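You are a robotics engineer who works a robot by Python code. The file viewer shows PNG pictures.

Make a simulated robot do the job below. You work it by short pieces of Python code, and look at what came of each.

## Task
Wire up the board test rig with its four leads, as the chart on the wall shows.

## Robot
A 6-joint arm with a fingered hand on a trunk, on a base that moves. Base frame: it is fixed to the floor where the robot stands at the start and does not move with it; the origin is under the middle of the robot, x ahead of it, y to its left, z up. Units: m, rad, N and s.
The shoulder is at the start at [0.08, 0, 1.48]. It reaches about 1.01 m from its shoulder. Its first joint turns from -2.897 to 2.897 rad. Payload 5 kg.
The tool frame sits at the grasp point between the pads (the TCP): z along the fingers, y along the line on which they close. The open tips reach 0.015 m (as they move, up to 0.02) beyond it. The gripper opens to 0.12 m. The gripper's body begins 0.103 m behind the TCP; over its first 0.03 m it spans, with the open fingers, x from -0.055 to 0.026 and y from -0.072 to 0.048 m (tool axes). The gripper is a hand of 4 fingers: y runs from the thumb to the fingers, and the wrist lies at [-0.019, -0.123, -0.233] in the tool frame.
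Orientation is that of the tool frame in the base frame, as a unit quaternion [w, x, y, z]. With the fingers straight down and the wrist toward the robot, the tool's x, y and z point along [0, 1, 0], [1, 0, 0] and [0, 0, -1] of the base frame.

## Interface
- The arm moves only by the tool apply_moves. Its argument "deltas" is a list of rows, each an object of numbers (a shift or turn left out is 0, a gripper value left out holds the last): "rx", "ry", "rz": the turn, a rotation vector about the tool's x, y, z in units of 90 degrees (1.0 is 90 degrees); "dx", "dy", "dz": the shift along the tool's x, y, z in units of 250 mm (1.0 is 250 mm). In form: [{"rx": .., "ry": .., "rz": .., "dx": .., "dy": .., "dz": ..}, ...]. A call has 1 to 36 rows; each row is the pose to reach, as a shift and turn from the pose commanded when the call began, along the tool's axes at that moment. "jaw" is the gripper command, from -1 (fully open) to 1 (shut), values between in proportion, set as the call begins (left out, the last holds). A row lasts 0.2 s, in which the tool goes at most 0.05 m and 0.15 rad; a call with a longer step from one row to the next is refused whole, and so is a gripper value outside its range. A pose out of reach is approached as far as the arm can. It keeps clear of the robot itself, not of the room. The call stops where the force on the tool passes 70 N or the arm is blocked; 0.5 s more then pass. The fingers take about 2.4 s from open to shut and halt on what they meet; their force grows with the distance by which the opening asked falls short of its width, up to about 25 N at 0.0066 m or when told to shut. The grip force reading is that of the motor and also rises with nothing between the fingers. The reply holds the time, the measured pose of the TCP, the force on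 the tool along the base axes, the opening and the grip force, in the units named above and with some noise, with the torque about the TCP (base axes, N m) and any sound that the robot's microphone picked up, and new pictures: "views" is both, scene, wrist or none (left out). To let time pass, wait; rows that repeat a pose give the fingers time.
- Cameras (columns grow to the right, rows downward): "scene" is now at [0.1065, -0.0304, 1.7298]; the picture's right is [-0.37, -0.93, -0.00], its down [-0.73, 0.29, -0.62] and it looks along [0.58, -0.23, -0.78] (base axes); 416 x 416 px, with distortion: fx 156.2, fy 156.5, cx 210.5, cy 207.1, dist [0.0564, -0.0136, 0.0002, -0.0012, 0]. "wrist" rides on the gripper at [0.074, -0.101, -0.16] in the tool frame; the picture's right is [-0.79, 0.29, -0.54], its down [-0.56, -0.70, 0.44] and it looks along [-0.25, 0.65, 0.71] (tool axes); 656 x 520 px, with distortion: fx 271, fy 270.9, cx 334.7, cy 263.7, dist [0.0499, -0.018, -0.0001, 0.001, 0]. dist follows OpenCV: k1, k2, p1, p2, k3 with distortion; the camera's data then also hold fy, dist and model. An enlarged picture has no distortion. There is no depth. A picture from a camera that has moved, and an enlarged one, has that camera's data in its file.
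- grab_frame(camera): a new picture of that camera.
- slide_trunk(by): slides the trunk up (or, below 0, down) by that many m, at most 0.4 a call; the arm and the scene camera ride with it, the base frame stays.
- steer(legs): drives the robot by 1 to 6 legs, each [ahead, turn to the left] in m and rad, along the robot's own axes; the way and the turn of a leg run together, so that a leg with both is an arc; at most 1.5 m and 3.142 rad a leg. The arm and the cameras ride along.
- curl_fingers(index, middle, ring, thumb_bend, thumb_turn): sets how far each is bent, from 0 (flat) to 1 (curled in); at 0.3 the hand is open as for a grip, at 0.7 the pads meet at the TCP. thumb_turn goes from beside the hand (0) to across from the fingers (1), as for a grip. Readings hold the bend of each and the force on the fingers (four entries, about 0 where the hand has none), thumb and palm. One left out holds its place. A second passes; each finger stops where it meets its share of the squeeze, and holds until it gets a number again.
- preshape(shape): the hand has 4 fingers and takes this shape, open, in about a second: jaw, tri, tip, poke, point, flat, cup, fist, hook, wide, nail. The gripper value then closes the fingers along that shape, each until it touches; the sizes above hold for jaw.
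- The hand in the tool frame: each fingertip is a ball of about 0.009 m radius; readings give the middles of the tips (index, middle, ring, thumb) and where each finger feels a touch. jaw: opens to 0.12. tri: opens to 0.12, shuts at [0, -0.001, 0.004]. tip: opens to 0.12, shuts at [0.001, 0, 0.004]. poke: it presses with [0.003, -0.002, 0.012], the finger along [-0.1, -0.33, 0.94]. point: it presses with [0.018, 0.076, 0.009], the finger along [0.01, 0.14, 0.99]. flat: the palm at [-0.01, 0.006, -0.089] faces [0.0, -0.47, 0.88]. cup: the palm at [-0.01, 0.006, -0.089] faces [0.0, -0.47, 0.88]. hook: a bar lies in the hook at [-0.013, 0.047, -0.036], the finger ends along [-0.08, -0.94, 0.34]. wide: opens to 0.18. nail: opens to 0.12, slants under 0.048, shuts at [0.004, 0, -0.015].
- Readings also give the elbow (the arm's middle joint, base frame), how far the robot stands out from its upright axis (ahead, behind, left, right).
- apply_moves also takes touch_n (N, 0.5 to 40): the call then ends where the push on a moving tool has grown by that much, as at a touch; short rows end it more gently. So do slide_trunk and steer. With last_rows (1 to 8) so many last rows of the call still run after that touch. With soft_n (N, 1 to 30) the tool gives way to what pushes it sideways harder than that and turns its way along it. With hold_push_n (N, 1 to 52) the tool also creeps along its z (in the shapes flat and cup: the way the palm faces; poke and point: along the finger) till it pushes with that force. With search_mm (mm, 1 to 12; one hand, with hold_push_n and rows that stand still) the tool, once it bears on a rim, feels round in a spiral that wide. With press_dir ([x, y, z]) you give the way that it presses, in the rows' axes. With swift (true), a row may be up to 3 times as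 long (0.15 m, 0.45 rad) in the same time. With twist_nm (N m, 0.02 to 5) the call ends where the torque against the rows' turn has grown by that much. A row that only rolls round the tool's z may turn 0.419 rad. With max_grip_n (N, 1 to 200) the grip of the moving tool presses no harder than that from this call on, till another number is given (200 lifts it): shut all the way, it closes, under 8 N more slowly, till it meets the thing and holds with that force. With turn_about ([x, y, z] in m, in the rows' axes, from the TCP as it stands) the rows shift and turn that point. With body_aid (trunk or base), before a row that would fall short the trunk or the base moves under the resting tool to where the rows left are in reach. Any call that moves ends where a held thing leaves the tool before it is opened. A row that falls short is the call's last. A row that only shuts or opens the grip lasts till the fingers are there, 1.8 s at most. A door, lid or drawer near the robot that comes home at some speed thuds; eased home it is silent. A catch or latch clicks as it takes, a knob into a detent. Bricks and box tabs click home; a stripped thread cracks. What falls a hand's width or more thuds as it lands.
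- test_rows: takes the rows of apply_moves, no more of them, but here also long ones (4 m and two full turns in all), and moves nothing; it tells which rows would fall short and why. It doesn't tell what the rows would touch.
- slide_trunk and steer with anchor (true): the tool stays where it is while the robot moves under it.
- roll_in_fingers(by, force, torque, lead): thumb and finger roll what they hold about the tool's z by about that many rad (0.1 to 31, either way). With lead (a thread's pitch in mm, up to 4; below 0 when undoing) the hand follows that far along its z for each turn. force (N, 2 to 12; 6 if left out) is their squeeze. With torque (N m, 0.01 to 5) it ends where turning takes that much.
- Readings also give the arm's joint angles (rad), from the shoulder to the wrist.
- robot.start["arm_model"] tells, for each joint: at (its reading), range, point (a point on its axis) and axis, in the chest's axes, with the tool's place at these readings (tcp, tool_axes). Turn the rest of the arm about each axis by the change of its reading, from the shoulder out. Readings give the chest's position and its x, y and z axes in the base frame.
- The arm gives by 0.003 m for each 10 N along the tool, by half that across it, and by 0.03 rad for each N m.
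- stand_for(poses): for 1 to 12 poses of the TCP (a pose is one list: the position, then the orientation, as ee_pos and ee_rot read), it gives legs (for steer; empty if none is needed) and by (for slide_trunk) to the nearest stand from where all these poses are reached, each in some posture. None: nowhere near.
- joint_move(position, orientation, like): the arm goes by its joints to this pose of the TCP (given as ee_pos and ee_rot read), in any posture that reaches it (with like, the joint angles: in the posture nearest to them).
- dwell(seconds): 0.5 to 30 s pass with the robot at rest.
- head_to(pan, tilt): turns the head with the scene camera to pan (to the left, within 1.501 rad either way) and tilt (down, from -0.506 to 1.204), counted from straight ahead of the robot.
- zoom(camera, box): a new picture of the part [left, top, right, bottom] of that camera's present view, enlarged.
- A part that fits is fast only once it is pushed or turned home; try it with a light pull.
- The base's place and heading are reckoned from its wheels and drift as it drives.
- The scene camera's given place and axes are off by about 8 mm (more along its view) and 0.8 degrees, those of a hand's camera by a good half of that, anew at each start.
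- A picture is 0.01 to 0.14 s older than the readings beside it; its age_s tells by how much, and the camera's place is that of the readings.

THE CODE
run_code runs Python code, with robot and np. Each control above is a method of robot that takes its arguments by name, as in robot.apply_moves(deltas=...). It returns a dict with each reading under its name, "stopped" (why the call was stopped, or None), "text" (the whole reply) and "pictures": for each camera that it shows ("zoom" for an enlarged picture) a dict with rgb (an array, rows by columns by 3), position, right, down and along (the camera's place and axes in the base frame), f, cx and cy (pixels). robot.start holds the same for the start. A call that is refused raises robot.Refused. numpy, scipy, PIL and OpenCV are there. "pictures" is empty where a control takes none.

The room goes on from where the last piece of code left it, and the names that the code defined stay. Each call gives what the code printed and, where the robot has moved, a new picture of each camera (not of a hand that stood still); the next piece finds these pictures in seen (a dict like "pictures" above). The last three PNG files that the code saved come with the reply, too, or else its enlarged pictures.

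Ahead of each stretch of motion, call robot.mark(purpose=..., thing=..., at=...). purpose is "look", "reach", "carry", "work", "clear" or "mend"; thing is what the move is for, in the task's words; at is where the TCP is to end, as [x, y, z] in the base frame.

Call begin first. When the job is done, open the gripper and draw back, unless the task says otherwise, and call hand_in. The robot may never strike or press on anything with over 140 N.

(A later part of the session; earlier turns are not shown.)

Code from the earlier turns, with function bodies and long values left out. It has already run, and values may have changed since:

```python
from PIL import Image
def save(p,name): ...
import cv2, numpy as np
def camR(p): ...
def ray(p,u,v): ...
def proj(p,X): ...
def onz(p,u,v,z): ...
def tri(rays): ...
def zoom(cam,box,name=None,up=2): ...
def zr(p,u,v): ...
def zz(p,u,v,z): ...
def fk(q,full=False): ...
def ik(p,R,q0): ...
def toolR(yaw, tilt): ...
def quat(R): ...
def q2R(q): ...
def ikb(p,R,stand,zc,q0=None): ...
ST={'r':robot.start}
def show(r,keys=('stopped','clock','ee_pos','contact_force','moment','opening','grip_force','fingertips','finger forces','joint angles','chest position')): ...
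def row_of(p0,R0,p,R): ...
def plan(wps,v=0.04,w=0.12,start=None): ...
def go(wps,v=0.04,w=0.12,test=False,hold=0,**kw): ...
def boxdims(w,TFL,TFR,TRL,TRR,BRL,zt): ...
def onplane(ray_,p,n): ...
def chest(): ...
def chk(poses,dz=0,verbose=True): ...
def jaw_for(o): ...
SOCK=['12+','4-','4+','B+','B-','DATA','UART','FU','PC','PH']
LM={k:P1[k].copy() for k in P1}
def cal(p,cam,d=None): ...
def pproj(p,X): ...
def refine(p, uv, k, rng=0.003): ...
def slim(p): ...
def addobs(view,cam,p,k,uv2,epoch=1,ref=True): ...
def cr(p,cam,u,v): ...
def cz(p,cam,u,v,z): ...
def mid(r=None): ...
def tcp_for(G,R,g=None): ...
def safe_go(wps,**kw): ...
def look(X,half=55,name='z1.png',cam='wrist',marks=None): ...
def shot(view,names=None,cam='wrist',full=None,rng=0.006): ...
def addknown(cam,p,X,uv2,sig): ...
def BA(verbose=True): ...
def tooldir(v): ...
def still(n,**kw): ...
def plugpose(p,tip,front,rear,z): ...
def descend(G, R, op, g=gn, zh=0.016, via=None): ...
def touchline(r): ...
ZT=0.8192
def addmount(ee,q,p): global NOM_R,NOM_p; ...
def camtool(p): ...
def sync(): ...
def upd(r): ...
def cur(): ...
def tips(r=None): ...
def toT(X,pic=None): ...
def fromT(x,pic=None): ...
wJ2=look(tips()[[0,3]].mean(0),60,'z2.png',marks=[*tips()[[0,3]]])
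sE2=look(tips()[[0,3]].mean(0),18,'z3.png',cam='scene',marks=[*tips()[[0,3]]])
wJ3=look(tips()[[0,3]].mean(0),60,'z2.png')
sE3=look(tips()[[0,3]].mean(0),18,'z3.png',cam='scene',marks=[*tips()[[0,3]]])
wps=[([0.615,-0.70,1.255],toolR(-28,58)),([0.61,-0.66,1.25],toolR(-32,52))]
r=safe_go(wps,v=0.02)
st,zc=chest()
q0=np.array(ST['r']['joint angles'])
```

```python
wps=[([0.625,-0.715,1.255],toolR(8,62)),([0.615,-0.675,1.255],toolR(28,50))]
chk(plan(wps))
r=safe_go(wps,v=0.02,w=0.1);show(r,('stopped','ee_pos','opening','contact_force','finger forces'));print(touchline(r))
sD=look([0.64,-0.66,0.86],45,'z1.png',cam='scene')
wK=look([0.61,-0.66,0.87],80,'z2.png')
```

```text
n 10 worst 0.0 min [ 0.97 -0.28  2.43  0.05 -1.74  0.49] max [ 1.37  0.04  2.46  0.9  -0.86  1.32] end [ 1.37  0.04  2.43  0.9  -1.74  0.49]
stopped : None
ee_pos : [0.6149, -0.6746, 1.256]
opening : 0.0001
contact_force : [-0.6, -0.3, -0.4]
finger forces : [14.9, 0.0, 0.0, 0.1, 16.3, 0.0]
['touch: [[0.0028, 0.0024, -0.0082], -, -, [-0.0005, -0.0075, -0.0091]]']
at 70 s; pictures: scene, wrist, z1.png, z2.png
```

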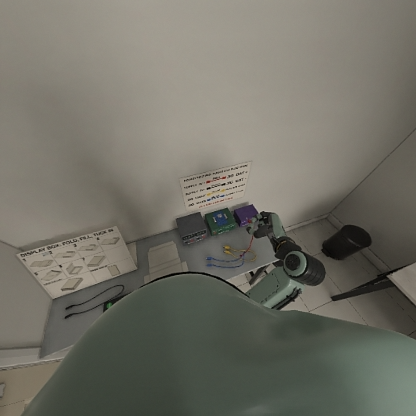

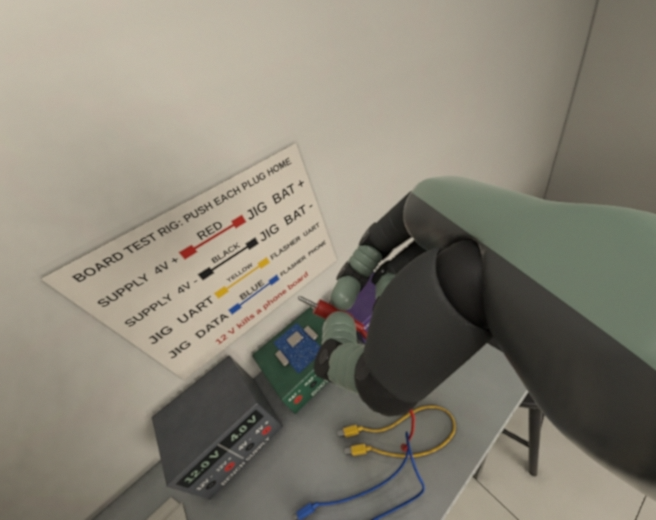

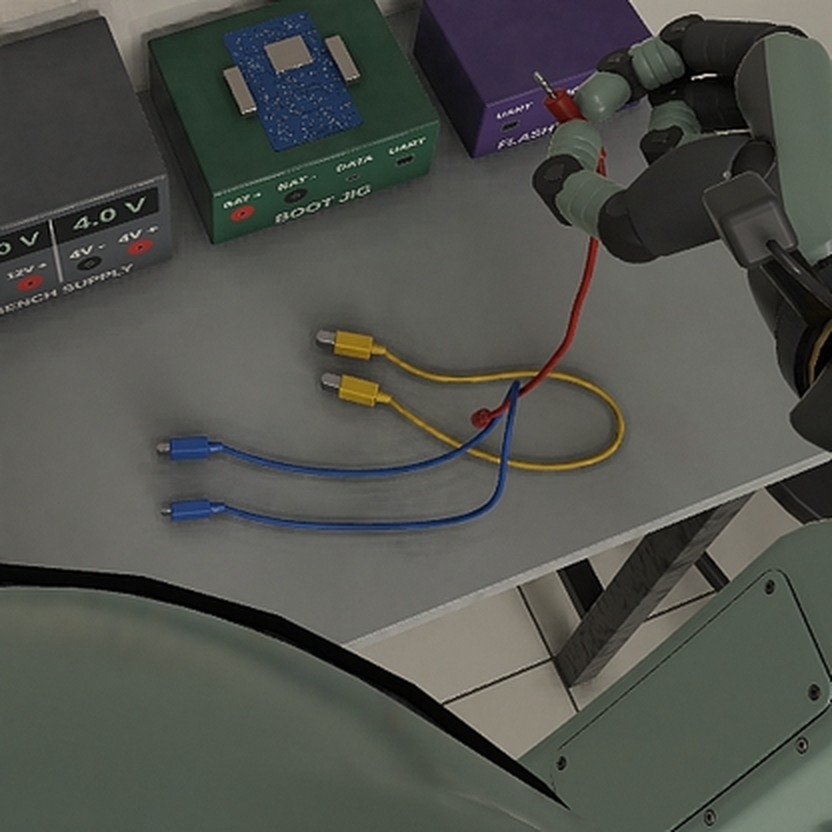

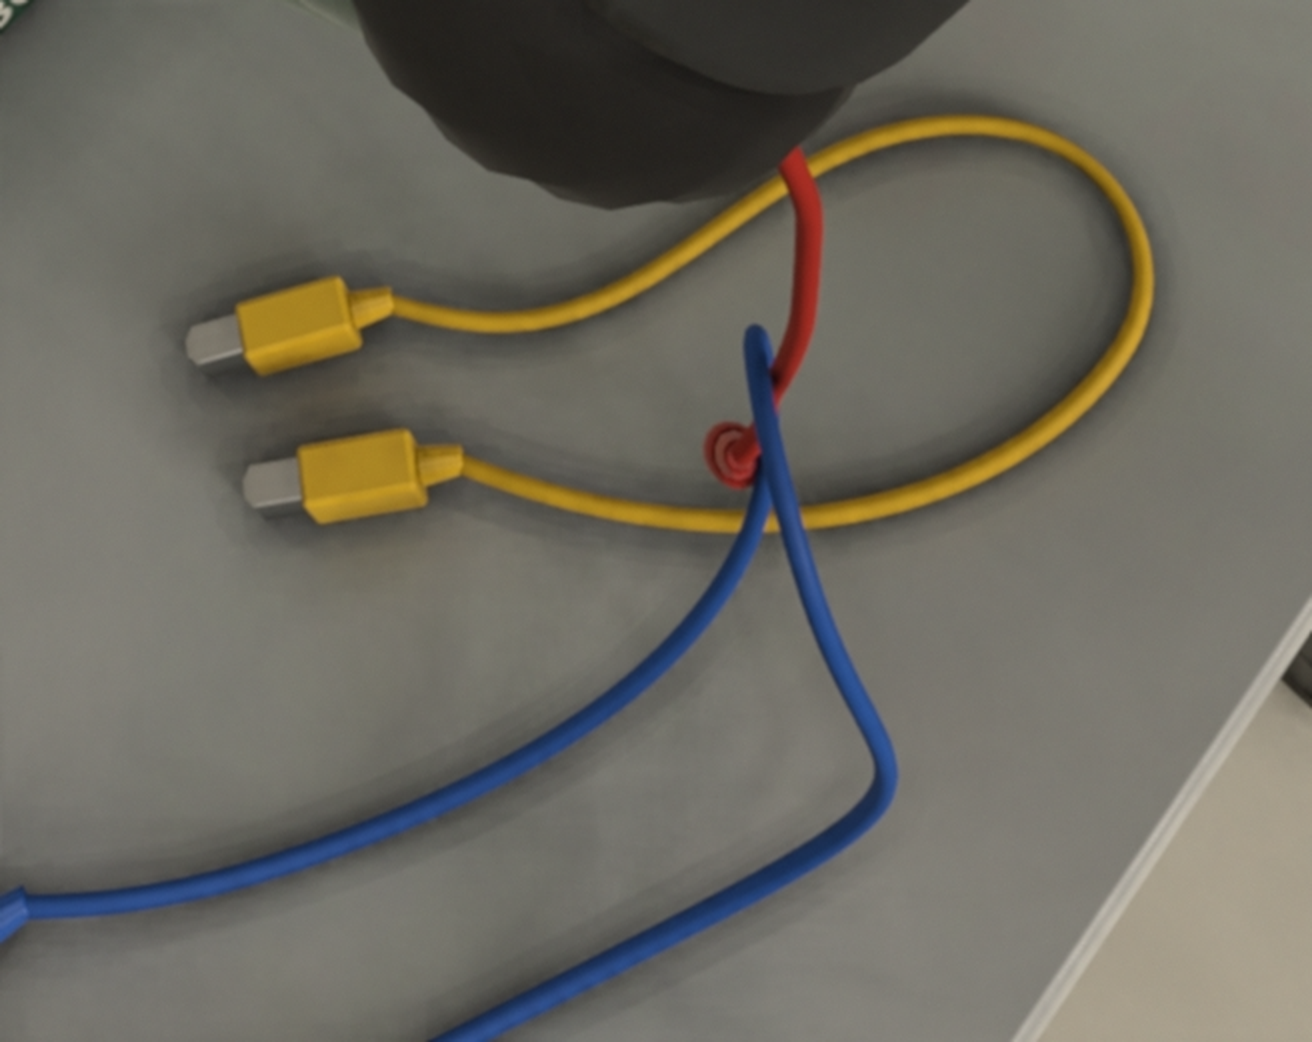

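```python
for nm,a,b in [('redplug',(735,453),(482,418)),('blueapex',(755,332),(516,384)),('cross',(772,400),(512,400)),('redbend',(812,290),(568,343)),('b2bend',(885,780),(492,505)),('y1',(298,325),(354,344)),('y2',(362,476),(359,391))]:
    print(nm,*tri([cr(wK,'wrist',*a),cr(sD,'scene',*b)]))
shot('w6');shot('s6',cam='scene',names=['4-','4+','B+','B-','UART']);BA()
wJ4=look(tips()[[0,3]].mean(0),60,'z1.png')
sE4=look(tips()[[0,3]].mean(0),18,'z2.png',cam='scene',marks=[*tips()[[0,3]]])
sD2=look([0.63,-0.70,0.9],20,'z3.png',cam='scene')
```

```text
redplug [ 0.611  -0.688   0.9007] [0.0028, 0.0028]
blueapex [ 0.6047 -0.6971  0.9624] [0.0017, 0.0017]
cross [ 0.5977 -0.6909  0.9593] [0.002, 0.002]
redbend [ 0.5689 -0.6792  1.1107] [0.0022, 0.0022]
b2bend [ 0.5627 -0.6656  0.8991] [0.0013, 0.0013]
y1 [ 0.7115 -0.6521  0.8403] [0.0023, 0.0023]
y2 [ 0.6807 -0.64    0.8384] [0.0018, 0.0018]
w6 {'12+': (-0.02, 0.0051, [7.4, 4.8]), '4-': (-0.01, 0.0077, [8.6, -19.3]), '4+': (-0.05, 0.0054, [8.9, 3.1]), 'B+': (0.08, 0.0047, [-11.0, 4.0]), 'B-': (0.06, 0.0061, [11.5, -13.6]), 'DATA': (0.02, 0.0083, [-16.2, 3.6]), 'UART': (0.71, 0.0061, [-12.3, 9.3]), 'FU': (-0.01, 0.006, [-10.5, 10.0]), 'PC': (0.1, 0.0034, [-3.9, -1.6]), 'PH': (0.09, 0.0009, [0.2, -1.6])}
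s6 {'4-': (0.91, 0.0003, [-0.2, 0.1]), '4+': (0.91, 0.0001, [-0.1, 0.0]), 'B+': (0.91, 0.0001, [-0.1, 0.1]), 'B-': (0.92, 0.0003, [-0.1, -0.1]), 'UART': (0.93, 0.0002, [-0.1, 0.0])}
rms 0.19 wrist [ 0.0001  0.0036  0.0035  0.0015 -0.0026 -0.0051] sd [0.0007 0.0006 0.0015 0.0014 0.0014 0.0025] 
scene [ 0.0007  0.004  -0.003  -0.009  -0.0056  0.0061] base [ 0.0019  0.0065 -0.0034] jit [0.0006 0.0005 0.0006 0.0008 0.0009 0.0005] known [-0.8 -0.5  0.6 -1.1  0.2 -1.7 -0.   0. ]
12+ [ 0.8392 -0.4589  0.8567] [0.0019 0.0018 0.002 ]
4+ [ 0.8339 -0.541   0.8567] [0.0017 0.0015 0.002 ]
4- [ 0.8362 -0.5029  0.8567] [0.0018 0.0016 0.002 ]
B+ [ 0.8289 -0.6201  0.8566] [0.0015 0.0013 0.0017]
B- [ 0.826  -0.6622  0.8566] [0.0014 0.0012 0.0017]
DATA [ 0.823  -0.7084  0.8566] [0.0013 0.0011 0.0017]
FU [ 0.8147 -0.8384  0.8565] [0.0008 0.0008 0.0012]
PC [ 0.8115 -0.8866  0.8565] [0.0008 0.0007 0.0012]
PH [ 0.8084 -0.9347  0.8565] [0.0007 0.0007 0.0012]
UART [ 0.8203 -0.7504  0.8566] [0.0012 0.001  0.0017]
bad []
at 70 s; pictures: z1.png, z2.png, z3.png
```

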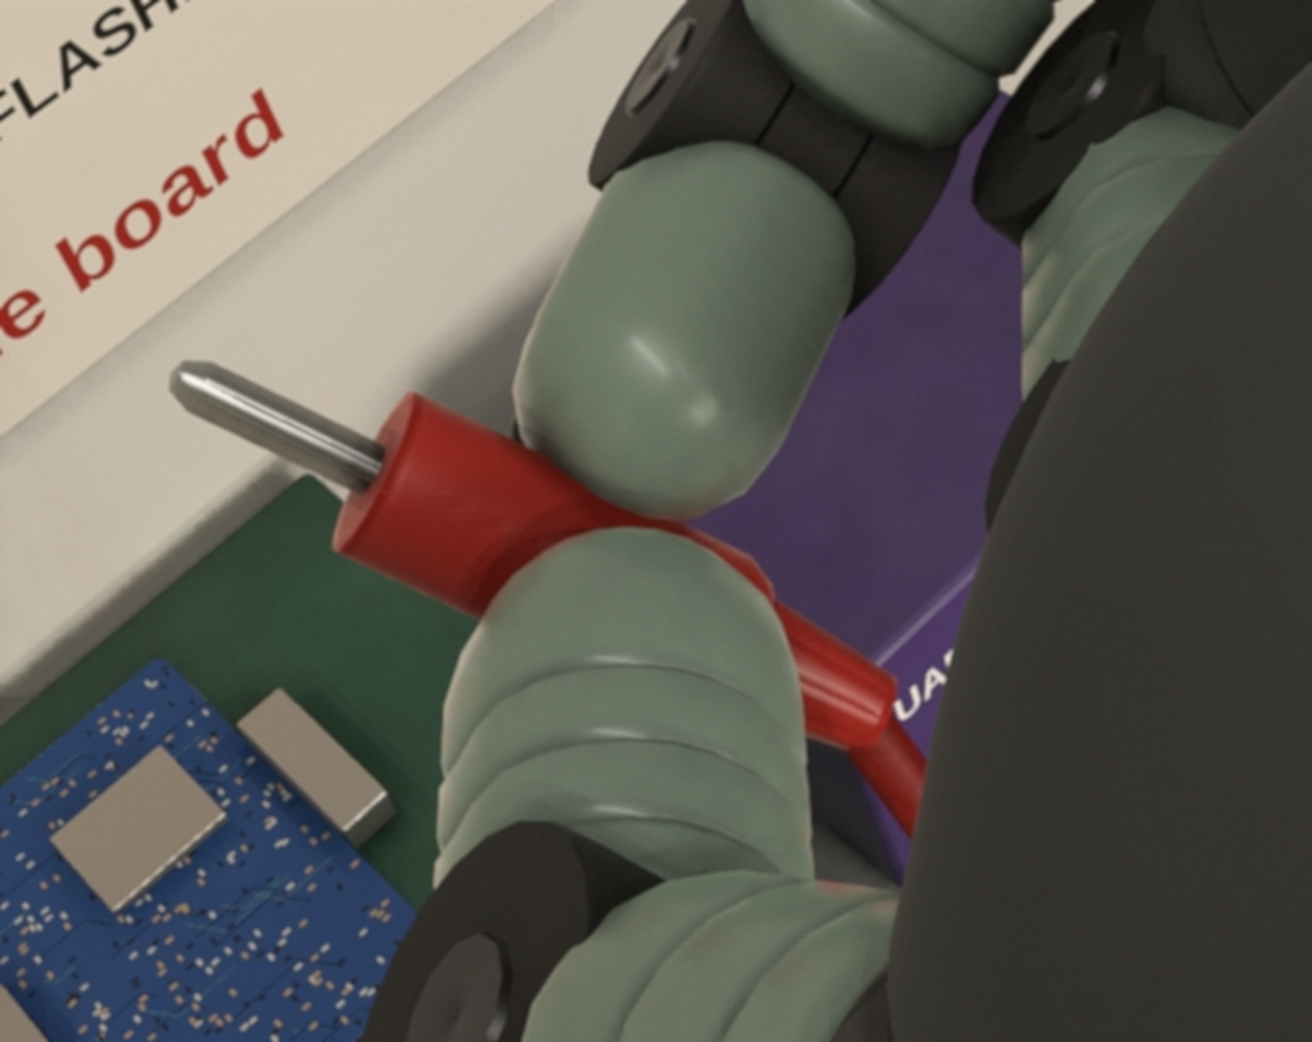

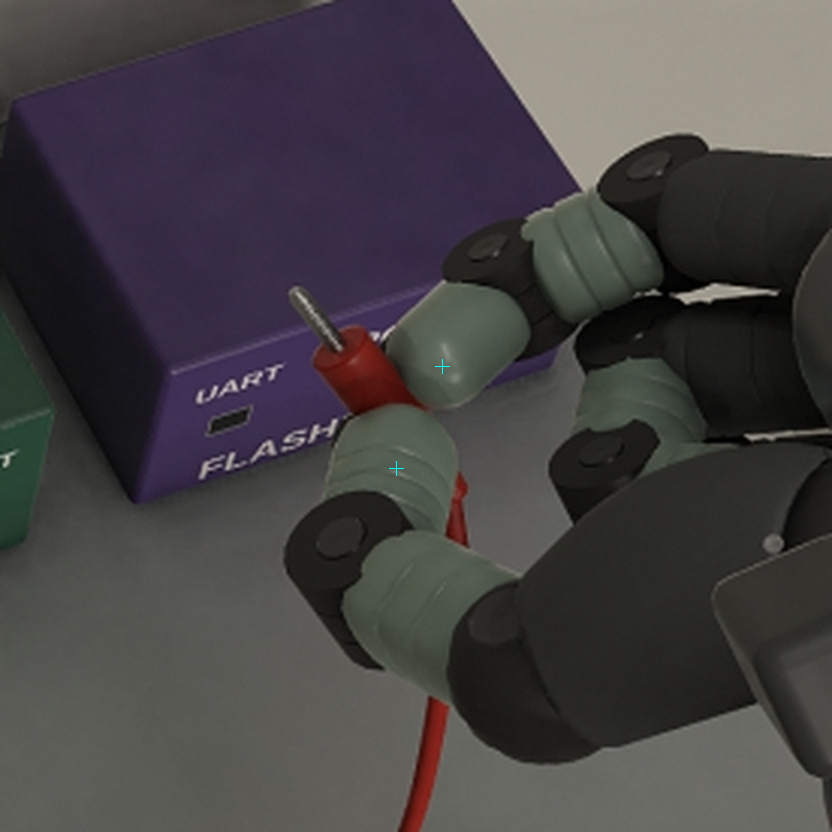

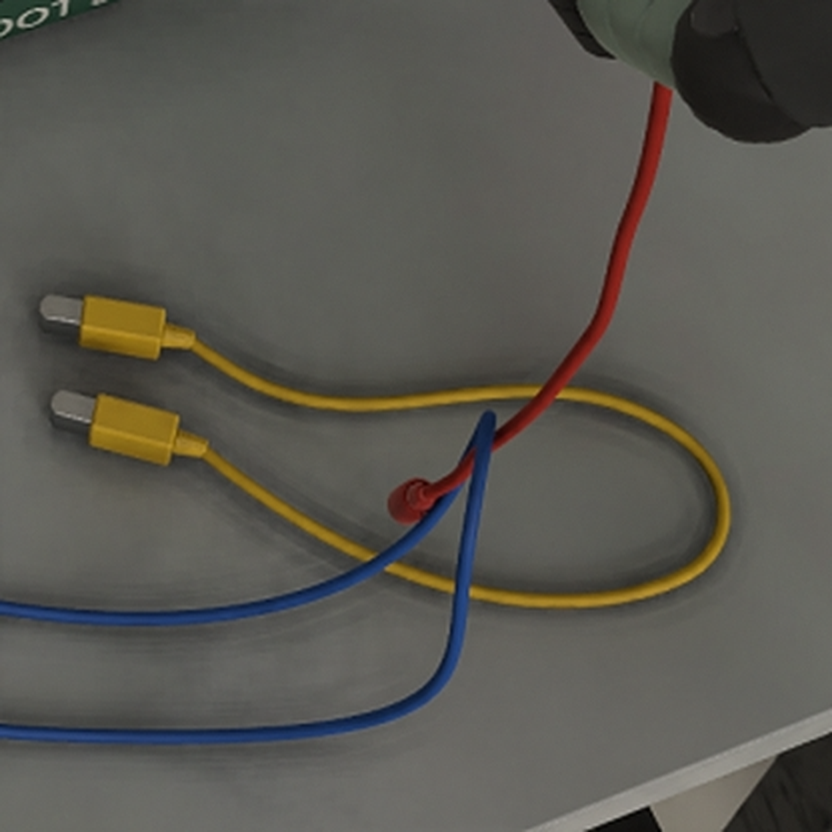

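```python
for nm,a,b in [('tip',(170,375),(294,288)),('front',(370,470),(338,348))]:
    X,e=tri([cr(wJ4,'wrist',*a),cr(sE4,'scene',*b)]);print(nm,toT(X,wJ4),e)
wS=look(LM['4+'],70,'z3.png',marks=[LM[k] for k in SOCK])
wps=[([0.615,-0.73,1.32],toolR(26,58)),([0.615,-0.79,1.385],toolR(22,68))]
chk(plan(wps))
r=safe_go(wps,v=0.015,w=0.1);show(r,('stopped','ee_pos','opening','contact_force','finger forces'));print(touchline(r))
sD=look([0.62,-0.72,0.92],45,'z1.png',cam='scene')
```

```text
tip [ 0.0326 -0.0048 -0.0029] [0.0011, 0.0011]
front [ 0.0191 -0.0047 -0.0055] [0.0008, 0.0008]
n 6 worst 0.0 min [ 1.39  0.08  2.21  0.94 -1.75  0.53] max [ 1.48  0.37  2.4   1.12 -1.65  0.8 ] end [ 1.48  0.37  2.21  1.12 -1.65  0.8 ]
stopped : None
ee_pos : [0.6136, -0.7895, 1.3855]
opening : 0.0001
contact_force : [-0.7, 0.5, -0.4]
finger forces : [12.2, 0.1, 0.0, 0.0, 13.2, 0.0]
['touch: [[0.0062, 0.0024, -0.0075], -, -, [0.0014, -0.0076, -0.0076]]']
at 73 s; pictures: scene, wrist, z3.png, z1.png
```

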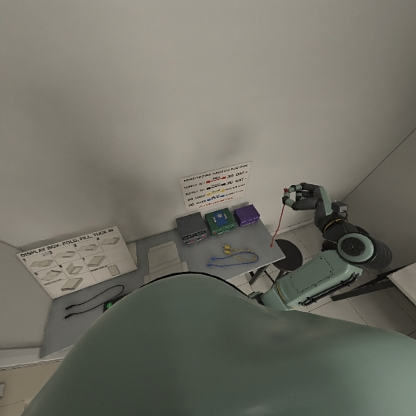

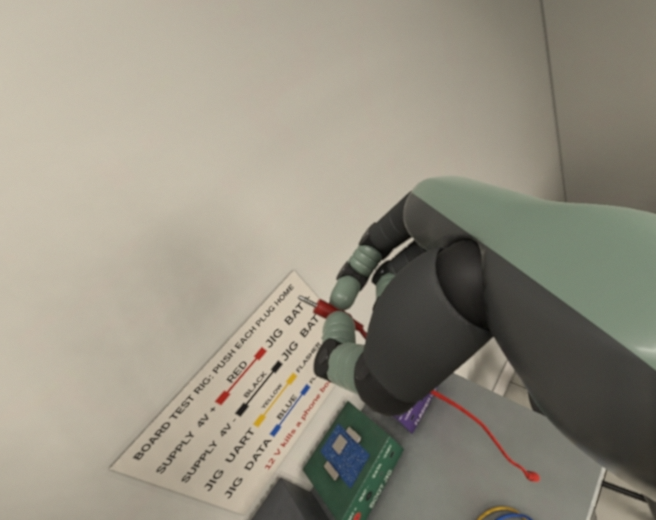

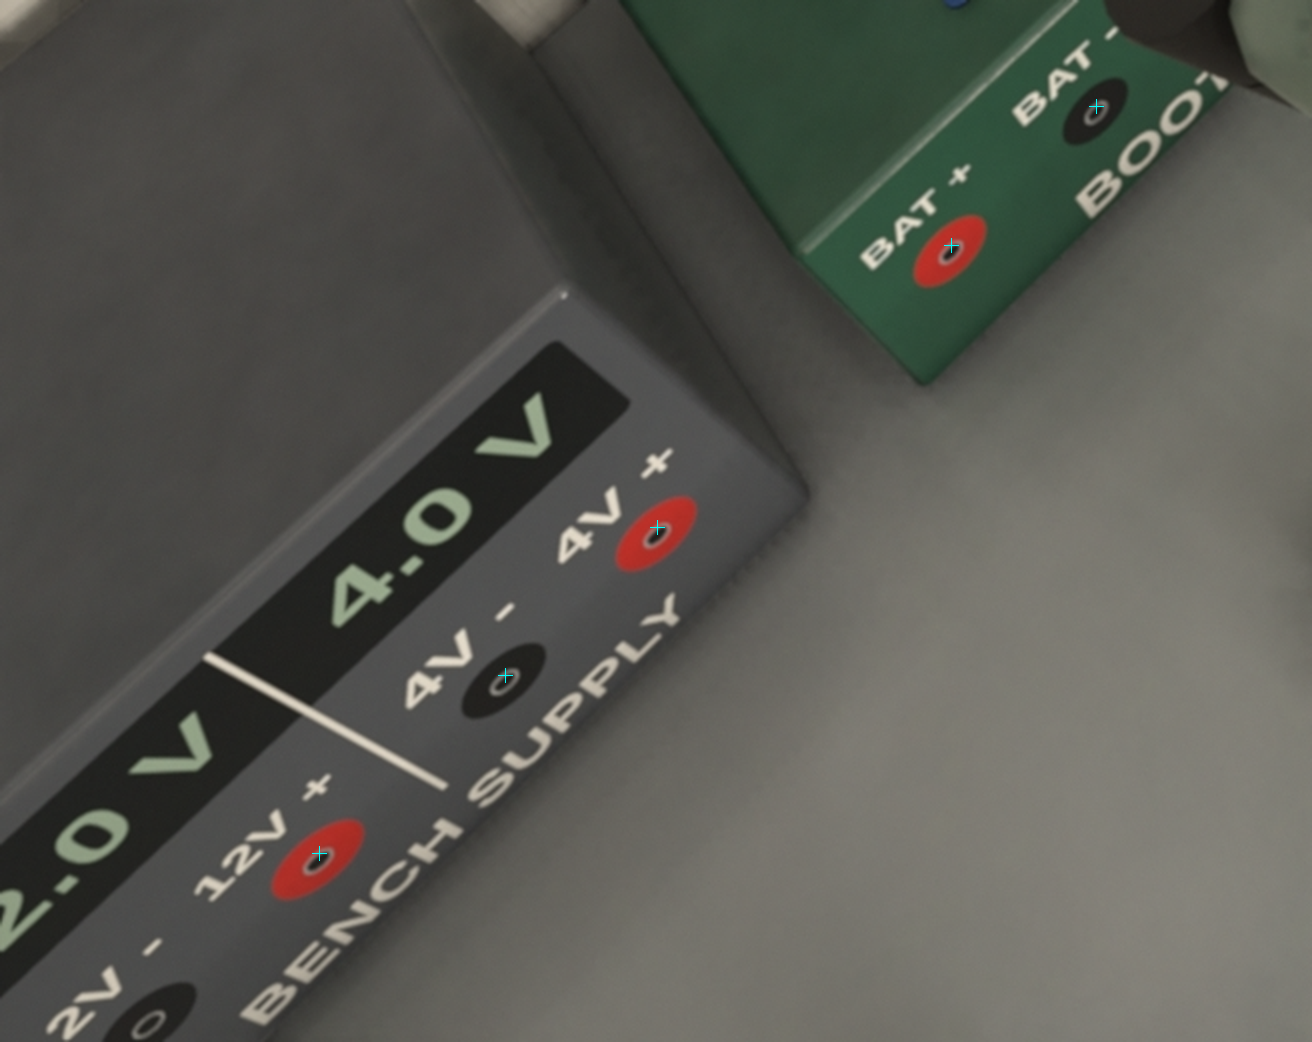

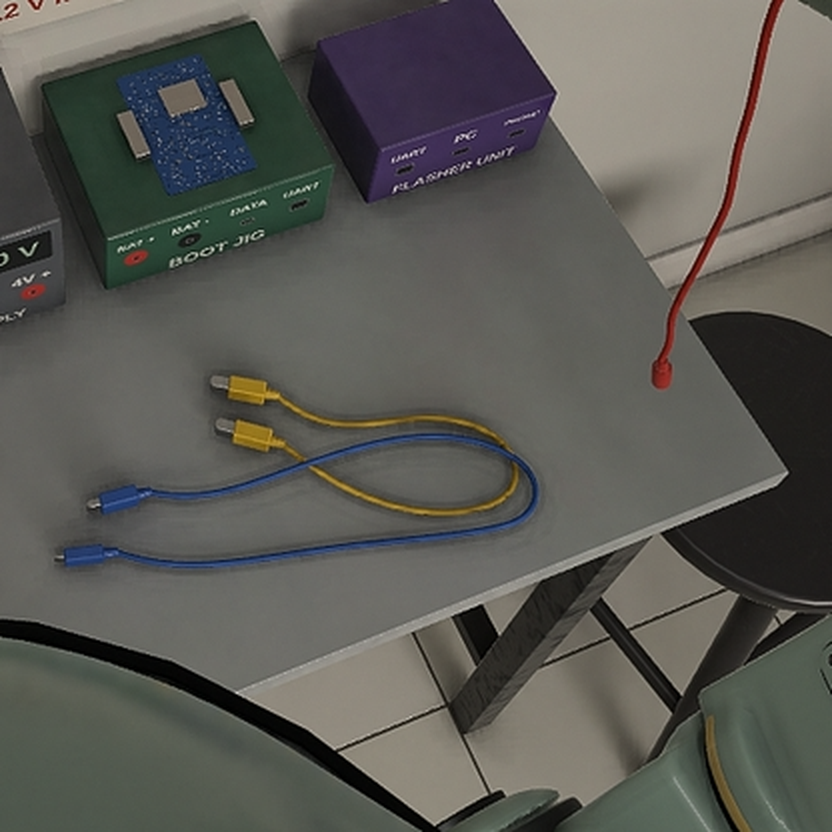

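```python
for k,b in {'12+':(318,860),'4-':(504,681),'4+':(656,534),'B+':(950,251),'B-':(1095,112)}.items(): addobs('w6','wrist',wS,k,b)
shot('w7',names=['B+','B-','DATA','UART'],rng=0.008)
BA()
for (a,b,wj,se) in [((181,369),(403,254),wJ2,sE2),((179,369),(414,240),wJ3,sE3),((170,375),(294,288),wJ4,sE4)]:
    X,e=tri([cr(wj,'wrist',*a),cr(se,'scene',*b)]);print(toT(X,wj),e)
def topview(cam,x0,x1,y0,y1,name,z=None,res=0.0006,tiles=1,marks=None):
    z=ZT if z is None else z
    full=robot.grab_frame(camera=cam)['pictures'][cam]
    cs=proj(cal(full,cam),[[x,y,z] for x in (x0,x1) for y in (y0,y1)]);H,Wd=full['rgb'].shape[:2]
    lo=np.clip(cs.min(0),0,[Wd,H]);hi=np.clip(cs.max(0),0,[Wd,H])
    xs=np.arange(x1,x0,-res);ys=np.arange(y1,y0,-res);G=np.stack(np.broadcast_arrays(xs[:,None],ys[None,:],z),-1)
    out=np.zeros(G.shape,np.uint8)
    for i in range(tiles):
      for j in range(tiles):
        a=lo+(hi-lo)*[i/tiles,j/tiles];b=lo+(hi-lo)*[(i+1)/tiles,(j+1)/tiles]
        p=zoom(cam,[max(0,a[0]-2),max(0,a[1]-2),min(Wd,b[0]+2),min(H,b[1]+2)])
        px=pproj(cal(p,cam),G.reshape(-1,3)).reshape(*G.shape[:2],2).astype(np.float32)
        I=cv2.remap(p['rgb'],px[...,0],px[...,1],cv2.INTER_CUBIC);h,w=p['rgb'].shape[:2]
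        m=(px[...,0]>1)&(px[...,0]<w-2)&(px[...,1]>1)&(px[...,1]<h-2);out[m]=I[m]
    for x in np.arange(np.ceil(x0/0.05)*0.05,x1,0.05):
        v=int((x1-x)/res);cv2.line(out,(0,v),(12,v),(255,255,255),1);cv2.putText(out,'%.2f'%x,(14,v+4),0,0.45,(255,255,255))
        for y in np.arange(np.ceil(y0/0.05)*0.05,y1,0.05): cv2.drawMarker(out,(int((y1-y)/res),v),(255,255,255),cv2.MARKER_CROSS,5,1)
    for y in np.arange(np.ceil(y0/0.05)*0.05,y1,0.05):
        u=int((y1-y)/res);cv2.putText(out,'%.2f'%y,(u-20,14),0,0.45,(255,255,255))
    for m in marks if marks is not None else []: cv2.drawMarker(out,(int((y1-m[1])/res),int((x1-m[0])/res)),(0,255,255),cv2.MARKER_CROSS,9,1)
    Image.fromarray(out).save(name);return lambda u,v:np.array([x1-v*res,y1-u*res,z])
tv=topview('scene',0.5,1.0,-1.0,0.35,'z1.png',res=0.001,tiles=3)
```

```text
w7 {'B-': (0.93, 0.0005, [-1.0, 1.3]), 'DATA': (0.98, 0.0007, [-1.4, 1.8]), 'UART': (0.99, 0.0007, [-1.2, 1.8])}
rms 0.19 wrist [ 0.0004  0.0037  0.0038  0.0015 -0.0031 -0.007 ] sd [0.0006 0.0005 0.0011 0.001  0.0012 0.0018] 
scene [ 0.0006  0.0039 -0.0023 -0.0101 -0.0057  0.0042] base [ 0.0021  0.0072 -0.0034] jit [0.0005 0.0005 0.0005 0.0008 0.001  0.0005] known [-1.  -0.5  0.3 -1.1  0.  -1.7 -0.   0. ]
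12+ [ 0.8382 -0.459   0.8561] [0.0011 0.0009 0.0018]
4+ [ 0.833  -0.541   0.8561] [0.001  0.0008 0.0018]
4- [ 0.8354 -0.503   0.8561] [0.0011 0.0008 0.0018]
B+ [ 0.8281 -0.62    0.8561] [0.0009 0.0007 0.0015]
B- [ 0.8254 -0.6621  0.8561] [0.0009 0.0007 0.0015]
DATA [ 0.8225 -0.7083  0.8561] [0.0008 0.0006 0.0015]
FU [ 0.8142 -0.8383  0.8563] [0.0006 0.0005 0.0011]
PC [ 0.8112 -0.8865  0.8563] [0.0006 0.0005 0.0011]
PH [ 0.8081 -0.9346  0.8563] [0.0006 0.0005 0.0011]
UART [ 0.8199 -0.7502  0.8561] [0.0008 0.0006 0.0015]
bad []
[ 0.0311 -0.0018  0.0017] [0.0001, 0.0001]
[ 0.0314 -0.0029  0.0004] [0.0001, 0.0001]
[ 0.0322 -0.0045 -0.0023] [0.001, 0.001]
at 76 s; pictures: z1.png
```

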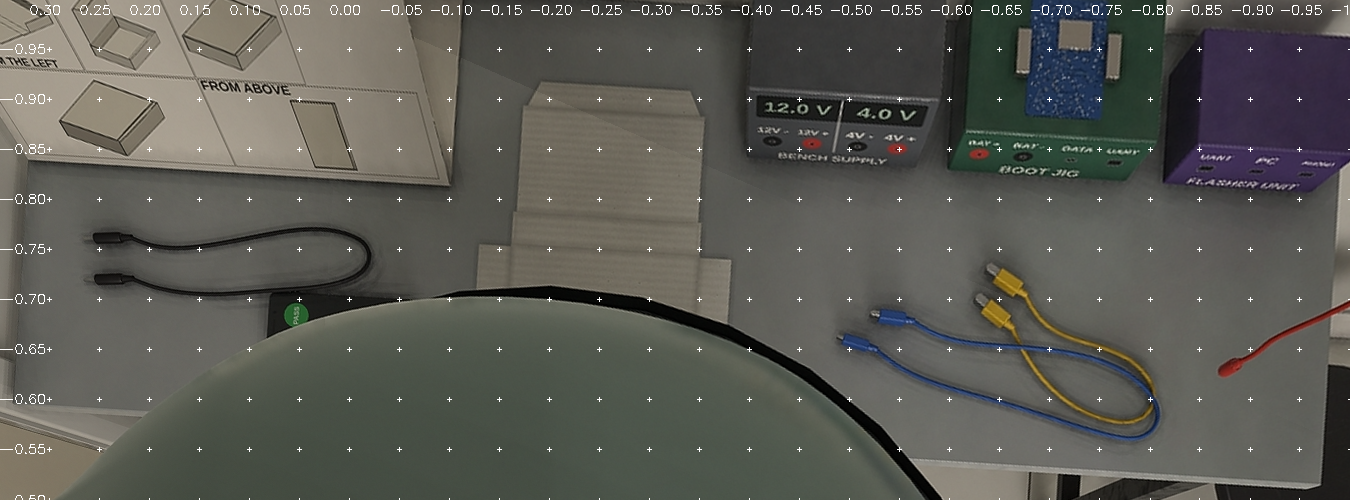

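```python
w1=[([0.72,-0.58,1.32],toolR(12,70)),([0.77,-0.32,1.27],toolR(2,72)),([0.775,-0.195,1.235],toolR(0,68))]
w2=[([0.775,-0.245,1.175],toolR(0,60)),([0.775,-0.34,1.10],toolR(0,50)),([0.775,-0.44,1.0],toolR(-2,38)),([0.765,-0.51,0.915],toolR(-4,28))]
chk(plan(w1));chk(plan(w1+w2))
r=safe_go(w1,v=0.035,hold=2);show(r,('stopped','ee_pos','opening','contact_force','finger forces'));print(touchline(r))
shot('w8',rng=0.006)
sD=look([0.77,-0.25,0.95],50,'z1.png',cam='scene')
```

```text
n 18 worst 0.0349 min [-0.98 -0.4   2.12 -1.34 -1.78  0.82] max [ 1.45  0.32  2.57  1.08 -0.84  2.35] end [-0.98  0.04  2.12 -1.34 -1.78  2.35]
n 29 worst 0.0353 min [-0.97 -0.4   1.75 -1.34 -1.79  0.82] max [ 1.44  0.32  2.57  1.08 -0.85  2.34] end [ 0.01 -0.18  1.75 -0.71 -1.21  1.89]
would fall short: row 5, 6, 7, 8, 9, 10, 11, 12, 13, 14, 15, 16, 17, 18 (row 5: joint 3 at its end (1 is at the shoulder); short by 0.009 m and 0.0 rad; another posture of the arm reaches the last pose; with body_aid the robot looks for a place from which the rows are in reach)
fingertips at the last pose, as now bent (base frame): [[0.766, -0.203, 1.247], [0.707, -0.192, 1.253], [0.691, -0.19, 1.236], [0.762, -0.182, 1.248]]
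Traceback (most recent call last):
  File "code42", line 5, in <module>
    r=safe_go(w1,v=0.035,hold=2);show(r,('stopped','ee_pos','opening','contact_force','finger forces'));print(touchline(r))
  File "code15", line 17, in safe_go
    if 'every row is in reach' not in t: raise RuntimeError('not reachable')
                                         ^^^^^^^^^^^^^^^^^^^^^^^^^^^^^^^^^^^
RuntimeError: not reachable
at 76 s; pictures: scene, wrist
```

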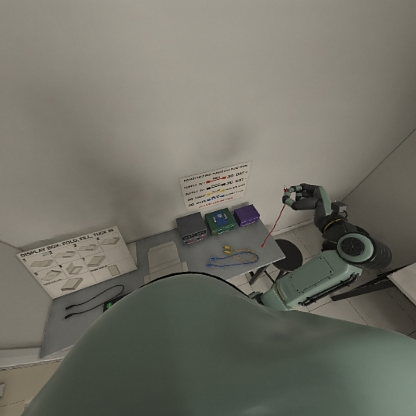

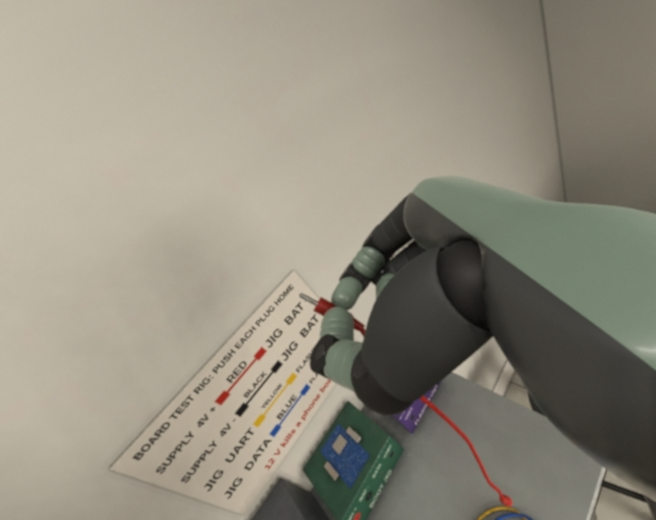

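```python
st,zc=chest();q0=np.array(ST['r']['joint angles'])
for P in ([0.72,-0.68,1.31],[0.765,-0.55,1.27],[0.775,-0.42,1.26],[0.775,-0.30,1.25]):
  for yw in (-10,5,20,35):
    out=[]
    for t in (45,55,65,75):
        q,e=ikb(P,toolR(yw,t),st,zc,[0.3,-0.2,0,2.4,-0.3,-1.2,1.3]);out.append((t,round(e,3),round(q[3],2),round(q[5],2)))
    print(P,yw,[tuple(map(float,o)) for o in out])
```

```text
[0.72, -0.68, 1.31] -10 [(45.0, 0.0, 2.56, -1.8), (55.0, 0.006, 2.57, -1.54), (65.0, 0.0, 2.57, -1.26), (75.0, 0.0, 2.52, -0.96)]
[0.72, -0.68, 1.31] 5 [(45.0, 0.0, 2.55, -1.77), (55.0, 0.0, 2.55, -1.54), (65.0, 0.0, 2.52, -1.29), (75.0, 0.0, 2.46, -1.04)]
[0.72, -0.68, 1.31] 20 [(45.0, 0.0, 2.47, -1.79), (55.0, 0.0, 2.45, -1.6), (65.0, 0.0, 2.4, -1.41), (75.0, 0.0, 2.34, -1.24)]
[0.72, -0.68, 1.31] 35 [(45.0, 0.0, 2.33, -1.83), (55.0, 0.0, 2.29, -1.69), (65.0, 0.0, 2.24, -1.56), (75.0, 0.0, 2.17, -1.43)]
[0.765, -0.55, 1.27] -10 [(45.0, 0.0, 2.54, -1.78), (55.0, 0.0, 2.55, -1.54), (65.0, 0.0, 2.52, -1.29), (75.0, 0.0, 2.46, -1.05)]
[0.765, -0.55, 1.27] 5 [(45.0, 0.01, 2.57, -1.65), (55.0, 0.011, 2.57, -1.36), (65.0, 0.0, 2.56, -1.1), (75.0, 0.0, 2.5, -0.8)]
[0.765, -0.55, 1.27] 20 [(45.0, 0.008, 2.57, -1.62), (55.0, 0.002, 2.57, -1.38), (65.0, 0.0, 2.53, -1.14), (75.0, 0.0, 2.45, -0.9)]
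[0.765, -0.55, 1.27] 35 [(45.0, 0.0, 2.51, -1.68), (55.0, 0.0, 2.48, -1.5), (65.0, 0.0, 2.42, -1.32), (75.0, 0.0, 2.34, -1.17)]
[0.775, -0.42, 1.26] -10 [(45.0, 0.0, 2.46, -1.93), (55.0, 0.0, 2.46, -1.75), (65.0, 0.0, 2.43, -1.58), (75.0, 0.0, 2.37, -1.43)]
[0.775, -0.42, 1.26] 5 [(45.0, 0.004, 2.57, -1.77), (55.0, 0.005, 2.57, -1.53), (65.0, 0.0, 2.55, -1.29), (75.0, 0.0, 2.48, -1.07)]
[0.775, -0.42, 1.26] 20 [(45.0, 0.026, 2.57, -1.6), (55.0, 0.023, 2.57, -1.27), (65.0, 0.008, 2.57, -1.0), (75.0, 0.0, 2.52, -0.74)]
[0.775, -0.42, 1.26] 35 [(45.0, 0.025, 2.57, -1.55), (55.0, 0.017, 2.57, -1.28), (65.0, 0.0, 2.56, -1.08), (75.0, 0.0, 2.48, -0.84)]
[0.775, -0.3, 1.25] -10 [(45.0, 0.016, 2.29, -2.01), (55.0, 0.0, 2.28, -1.94), (65.0, 0.0, 2.25, -1.82), (75.0, 0.0, 2.19, -1.71)]
[0.775, -0.3, 1.25] 5 [(45.0, 0.0, 2.44, -1.92), (55.0, 0.0, 2.44, -1.74), (65.0, 0.0, 2.41, -1.58), (75.0, 0.0, 2.34, -1.44)]
[0.775, -0.3, 1.25] 20 [(45.0, 0.0, 2.56, -1.75), (55.0, 0.0, 2.56, -1.52), (65.0, 0.0, 2.52, -1.28), (75.0, 0.0, 2.45, -1.07)]
[0.775, -0.3, 1.25] 35 [(45.0, 0.02, 2.57, -1.57), (55.0, 0.016, 2.57, -1.26), (65.0, 0.001, 2.57, -1.01), (75.0, 0.0, 2.49, -0.72)]
at 76 s; pictures: none, as the robot has not moved
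```

```python
w1=[([0.715,-0.69,1.31],toolR(18,73)),([0.765,-0.55,1.27],toolR(8,77)),([0.775,-0.42,1.26],toolR(3,77)),([0.775,-0.30,1.25],toolR(1,73)),([0.775,-0.195,1.225],toolR(0,68))]
e=chk(plan(w1,0.03));chk(plan(w1+w2))
r=safe_go(w1,v=0.03,hold=1);show(r,('stopped','ee_pos','opening','contact_force','finger forces'));print(touchline(r))
shot('w8',rng=0.006)
sD=look([0.77,-0.25,0.95],50,'z1.png',cam='scene')
wJ=look(tips()[[0,3]].mean(0),60,'z2.png')
```

```text
n 24 worst 0.0 min [-0.98 -0.4   2.1  -1.34 -1.77  0.79] max [ 1.45  0.34  2.49  1.09 -0.73  2.38] end [-0.98  0.03  2.1  -1.34 -1.77  2.38]
n 30 worst 0.0 min [-0.97 -0.4   1.75 -1.34 -1.78  0.79] max [ 1.44  0.33  2.49  1.08 -0.72  2.37] end [ 0.01 -0.18  1.75 -0.71 -1.21  1.89]
stopped : None
ee_pos : [0.7587, -0.583, 1.2742]
opening : 0.0008
contact_force : [0.4, -0.4, 0.0]
finger forces : [11.0, 0.0, 0.0, 0.0, 10.4, 0.0]
['touch: [[0.0014, 0.0022, -0.0083], -, -, [0.0011, -0.0058, -0.0088]]']
w8 {'B+': (0.89, 0.0024, [-4.2, 0.5]), 'B-': (0.45, 0.0019, [-3.1, -0.4]), 'DATA': (0.98, 0.0021, [-2.9, 1.0]), 'UART': (0.99, 0.0022, [-2.8, 0.9]), 'FU': (-0.8, 0.0072, [-8.6, 0.6]), 'PC': (0.22, 0.0067, [-6.6, 5.8]), 'PH': (0.0, 0.0057, [-0.8, -15.5])}
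at 83 s; pictures: scene, wrist, z1.png, z2.png
```

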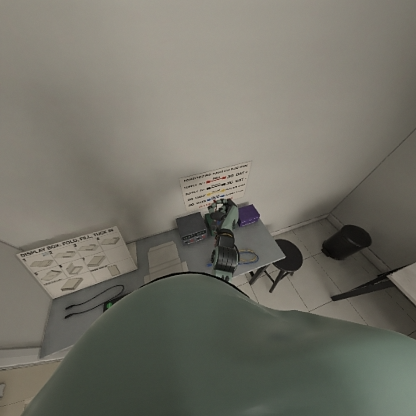

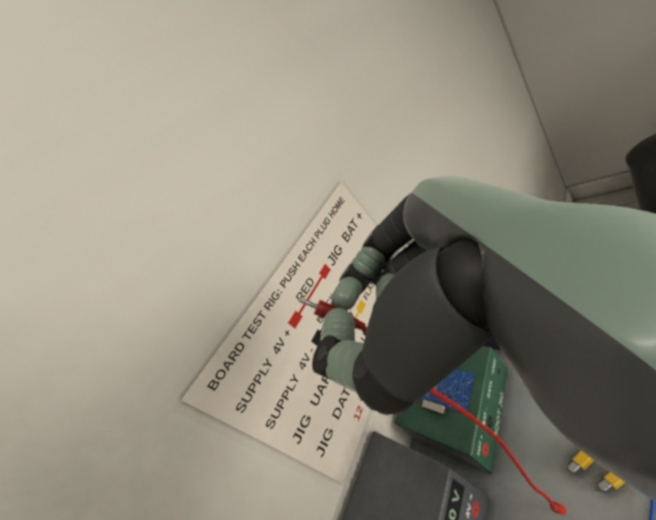

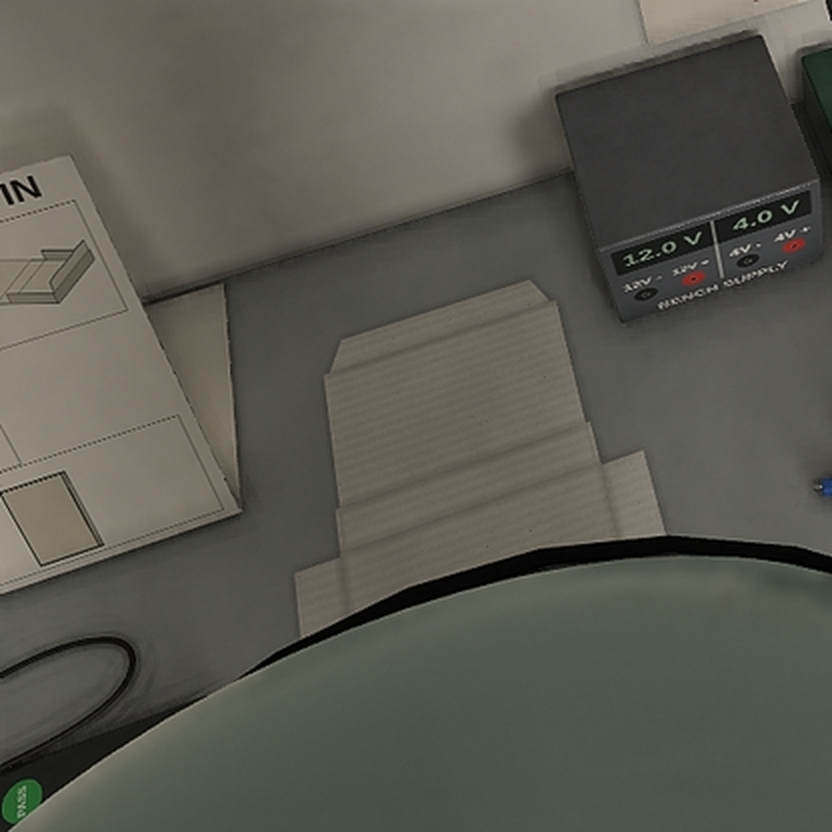

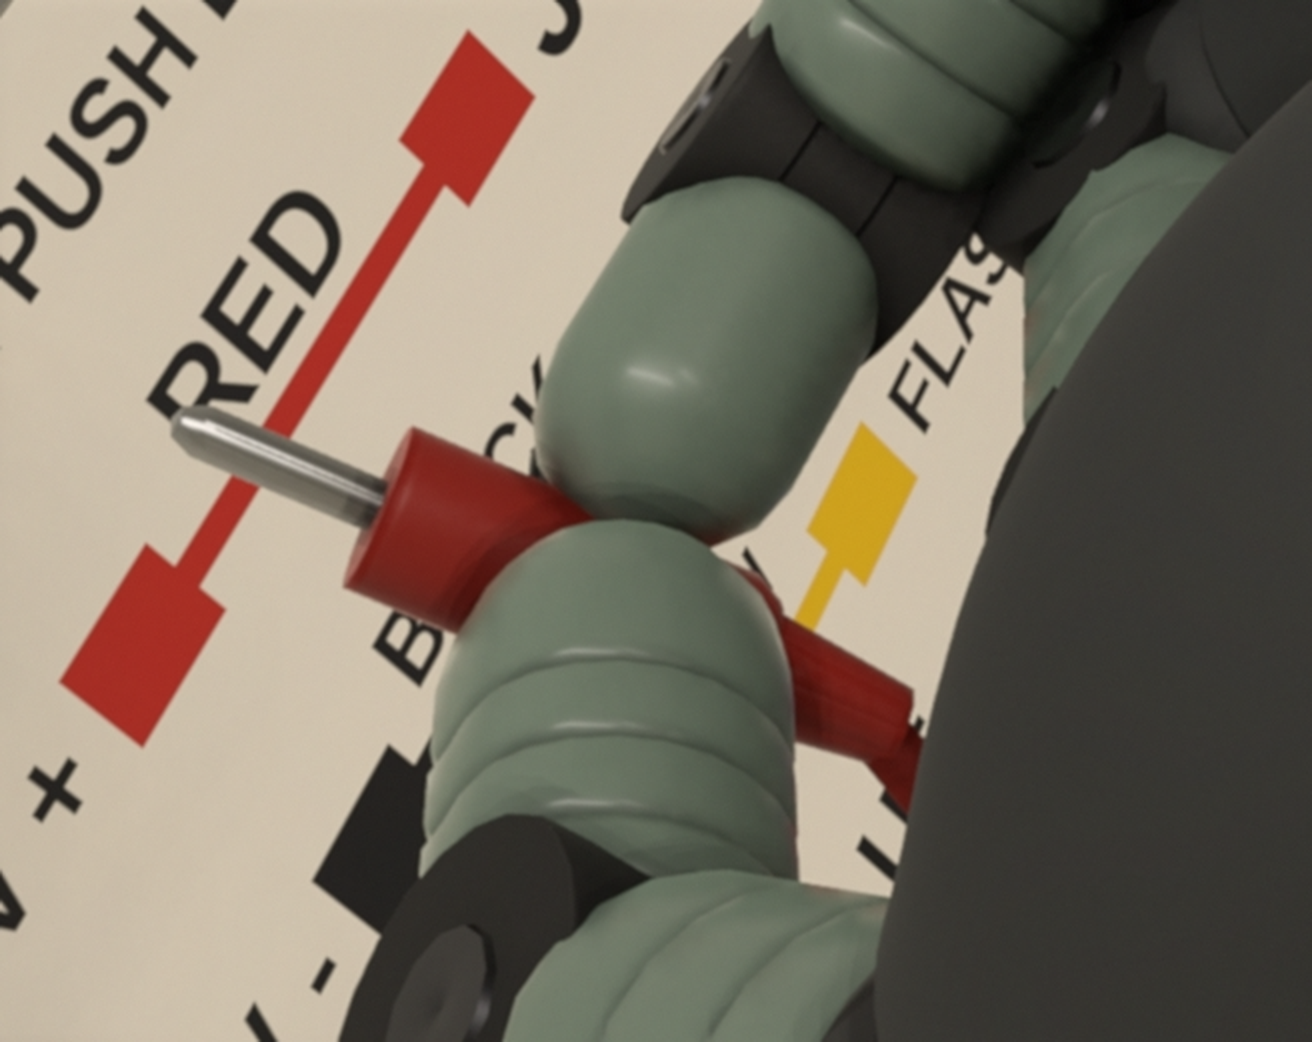

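```python
print(ST['r']['text'])
rest=w1[2:]
print(go(rest,test=True))
for alt in ([([0.80,-0.50,1.25],toolR(0,70)),([0.80,-0.35,1.24],toolR(-10,65)),([0.78,-0.195,1.225],toolR(0,68))],
            [([0.78,-0.52,1.25],toolR(-15,65)),([0.78,-0.35,1.24],toolR(-15,62)),([0.78,-0.195,1.225],toolR(0,66))]):
    chk(plan(alt));print(go(alt,test=True).split('\n')[0])
```

```text
clock: 79.1
ee_pos: [0.7587, -0.583, 1.2742]
ee_rot: [-0.056, 0.783, 0.067, 0.616]
contact_force: [0.4, -0.4, 0.0]
moment: [0.01, 0.02, 0.02]
opening: 0.0008
grip_force: 11.6
shape: nail
bend: [0.75, 1.0, 1.0, 0.48, 1.0]
finger forces: [11.0, 0.0, 0.0, 0.0, 10.4, 0.0]
fingertips: [[0.0052, 0.0079, -0.0144], [-0.0118, -0.0025, -0.0705], [-0.0331, -0.0044, -0.0777], [0.0044, -0.0139, -0.0174]]
touch: [[0.0014, 0.0022, -0.0083], -, -, [0.0011, -0.0058, -0.0088]]
joint angles: [0.653, -0.305, 0.0, 2.468, 0.281, -0.806, 1.192]
elbow: [0.2752, -0.3089, 1.1554]
out of reach, approached as far as the arm can: row 11 (row 11: the arm would meet the robot's body; short by 0.03 m and 0.035 rad)
joints allow a turn about the tool's z of: [0.524, 0.0]
trunk travel left (down, up): [-0.834, 0.006]
robot x, y, heading: [0.2622, -0.3621, -0.04]
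stands out: [0.511, 0.296, 0.338, 0.338]
chest position: [0.2612, -0.3605, 1.5549]
chest axes: [[0.9993, -0.0366, -0.0003], [0.0366, 0.9993, 0.0006], [0.0003, -0.0006, 1.0]]
head pan, tilt: [-0.374, 0.899]
would fall short: row 1, 2, 3, 4, 5, 6, 7, 8, 9, 10, 11, 12 (row 1: the arm would meet the robot's body; short by 0.017 m and 0.017 rad; another posture of the arm reaches the last pose; with body_aid the robot looks for a place from which the rows are in reach)
fingertips at the last pose, as now bent (base frame): [[0.763, -0.203, 1.236], [0.705, -0.192, 1.242], [0.69, -0.19, 1.225], [0.76, -0.182, 1.236]]
n 12 worst 0.0 min [-0.97 -0.31  2.09 -1.33 -1.77  1.37] max [ 0.52  0.03  2.46  0.06 -0.79  2.38] end [-0.97  0.03  2.09 -1.33 -1.77  2.38]
would fall short: row 1, 2, 3, 4, 5, 6, 7, 8, 9, 10, 11, 12 (row 1: the arm would meet the robot's body; short by 0.018 m and 0.035 rad; another posture of the arm reaches the last pose; with body_aid the robot looks for a place from which the rows are in reach)
n 14 worst 0.0 min [-0.97 -0.31  2.1  -1.31 -1.82  1.34] max [ 0.56  0.05  2.48  0.09 -0.81  2.34] end [-0.97  0.05  2.1  -1.31 -1.79  2.34]
would fall short: row 1, 2, 3, 4, 5, 6, 7, 8, 9, 10, 11, 12, 13, 14 (row 1: the arm would meet the robot's body; short by 0.005 m and 0.052 rad; another posture of the arm reaches the last pose; with body_aid the robot looks for a place from which the rows are in reach)
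at 83 s; pictures: scene, wrist
```

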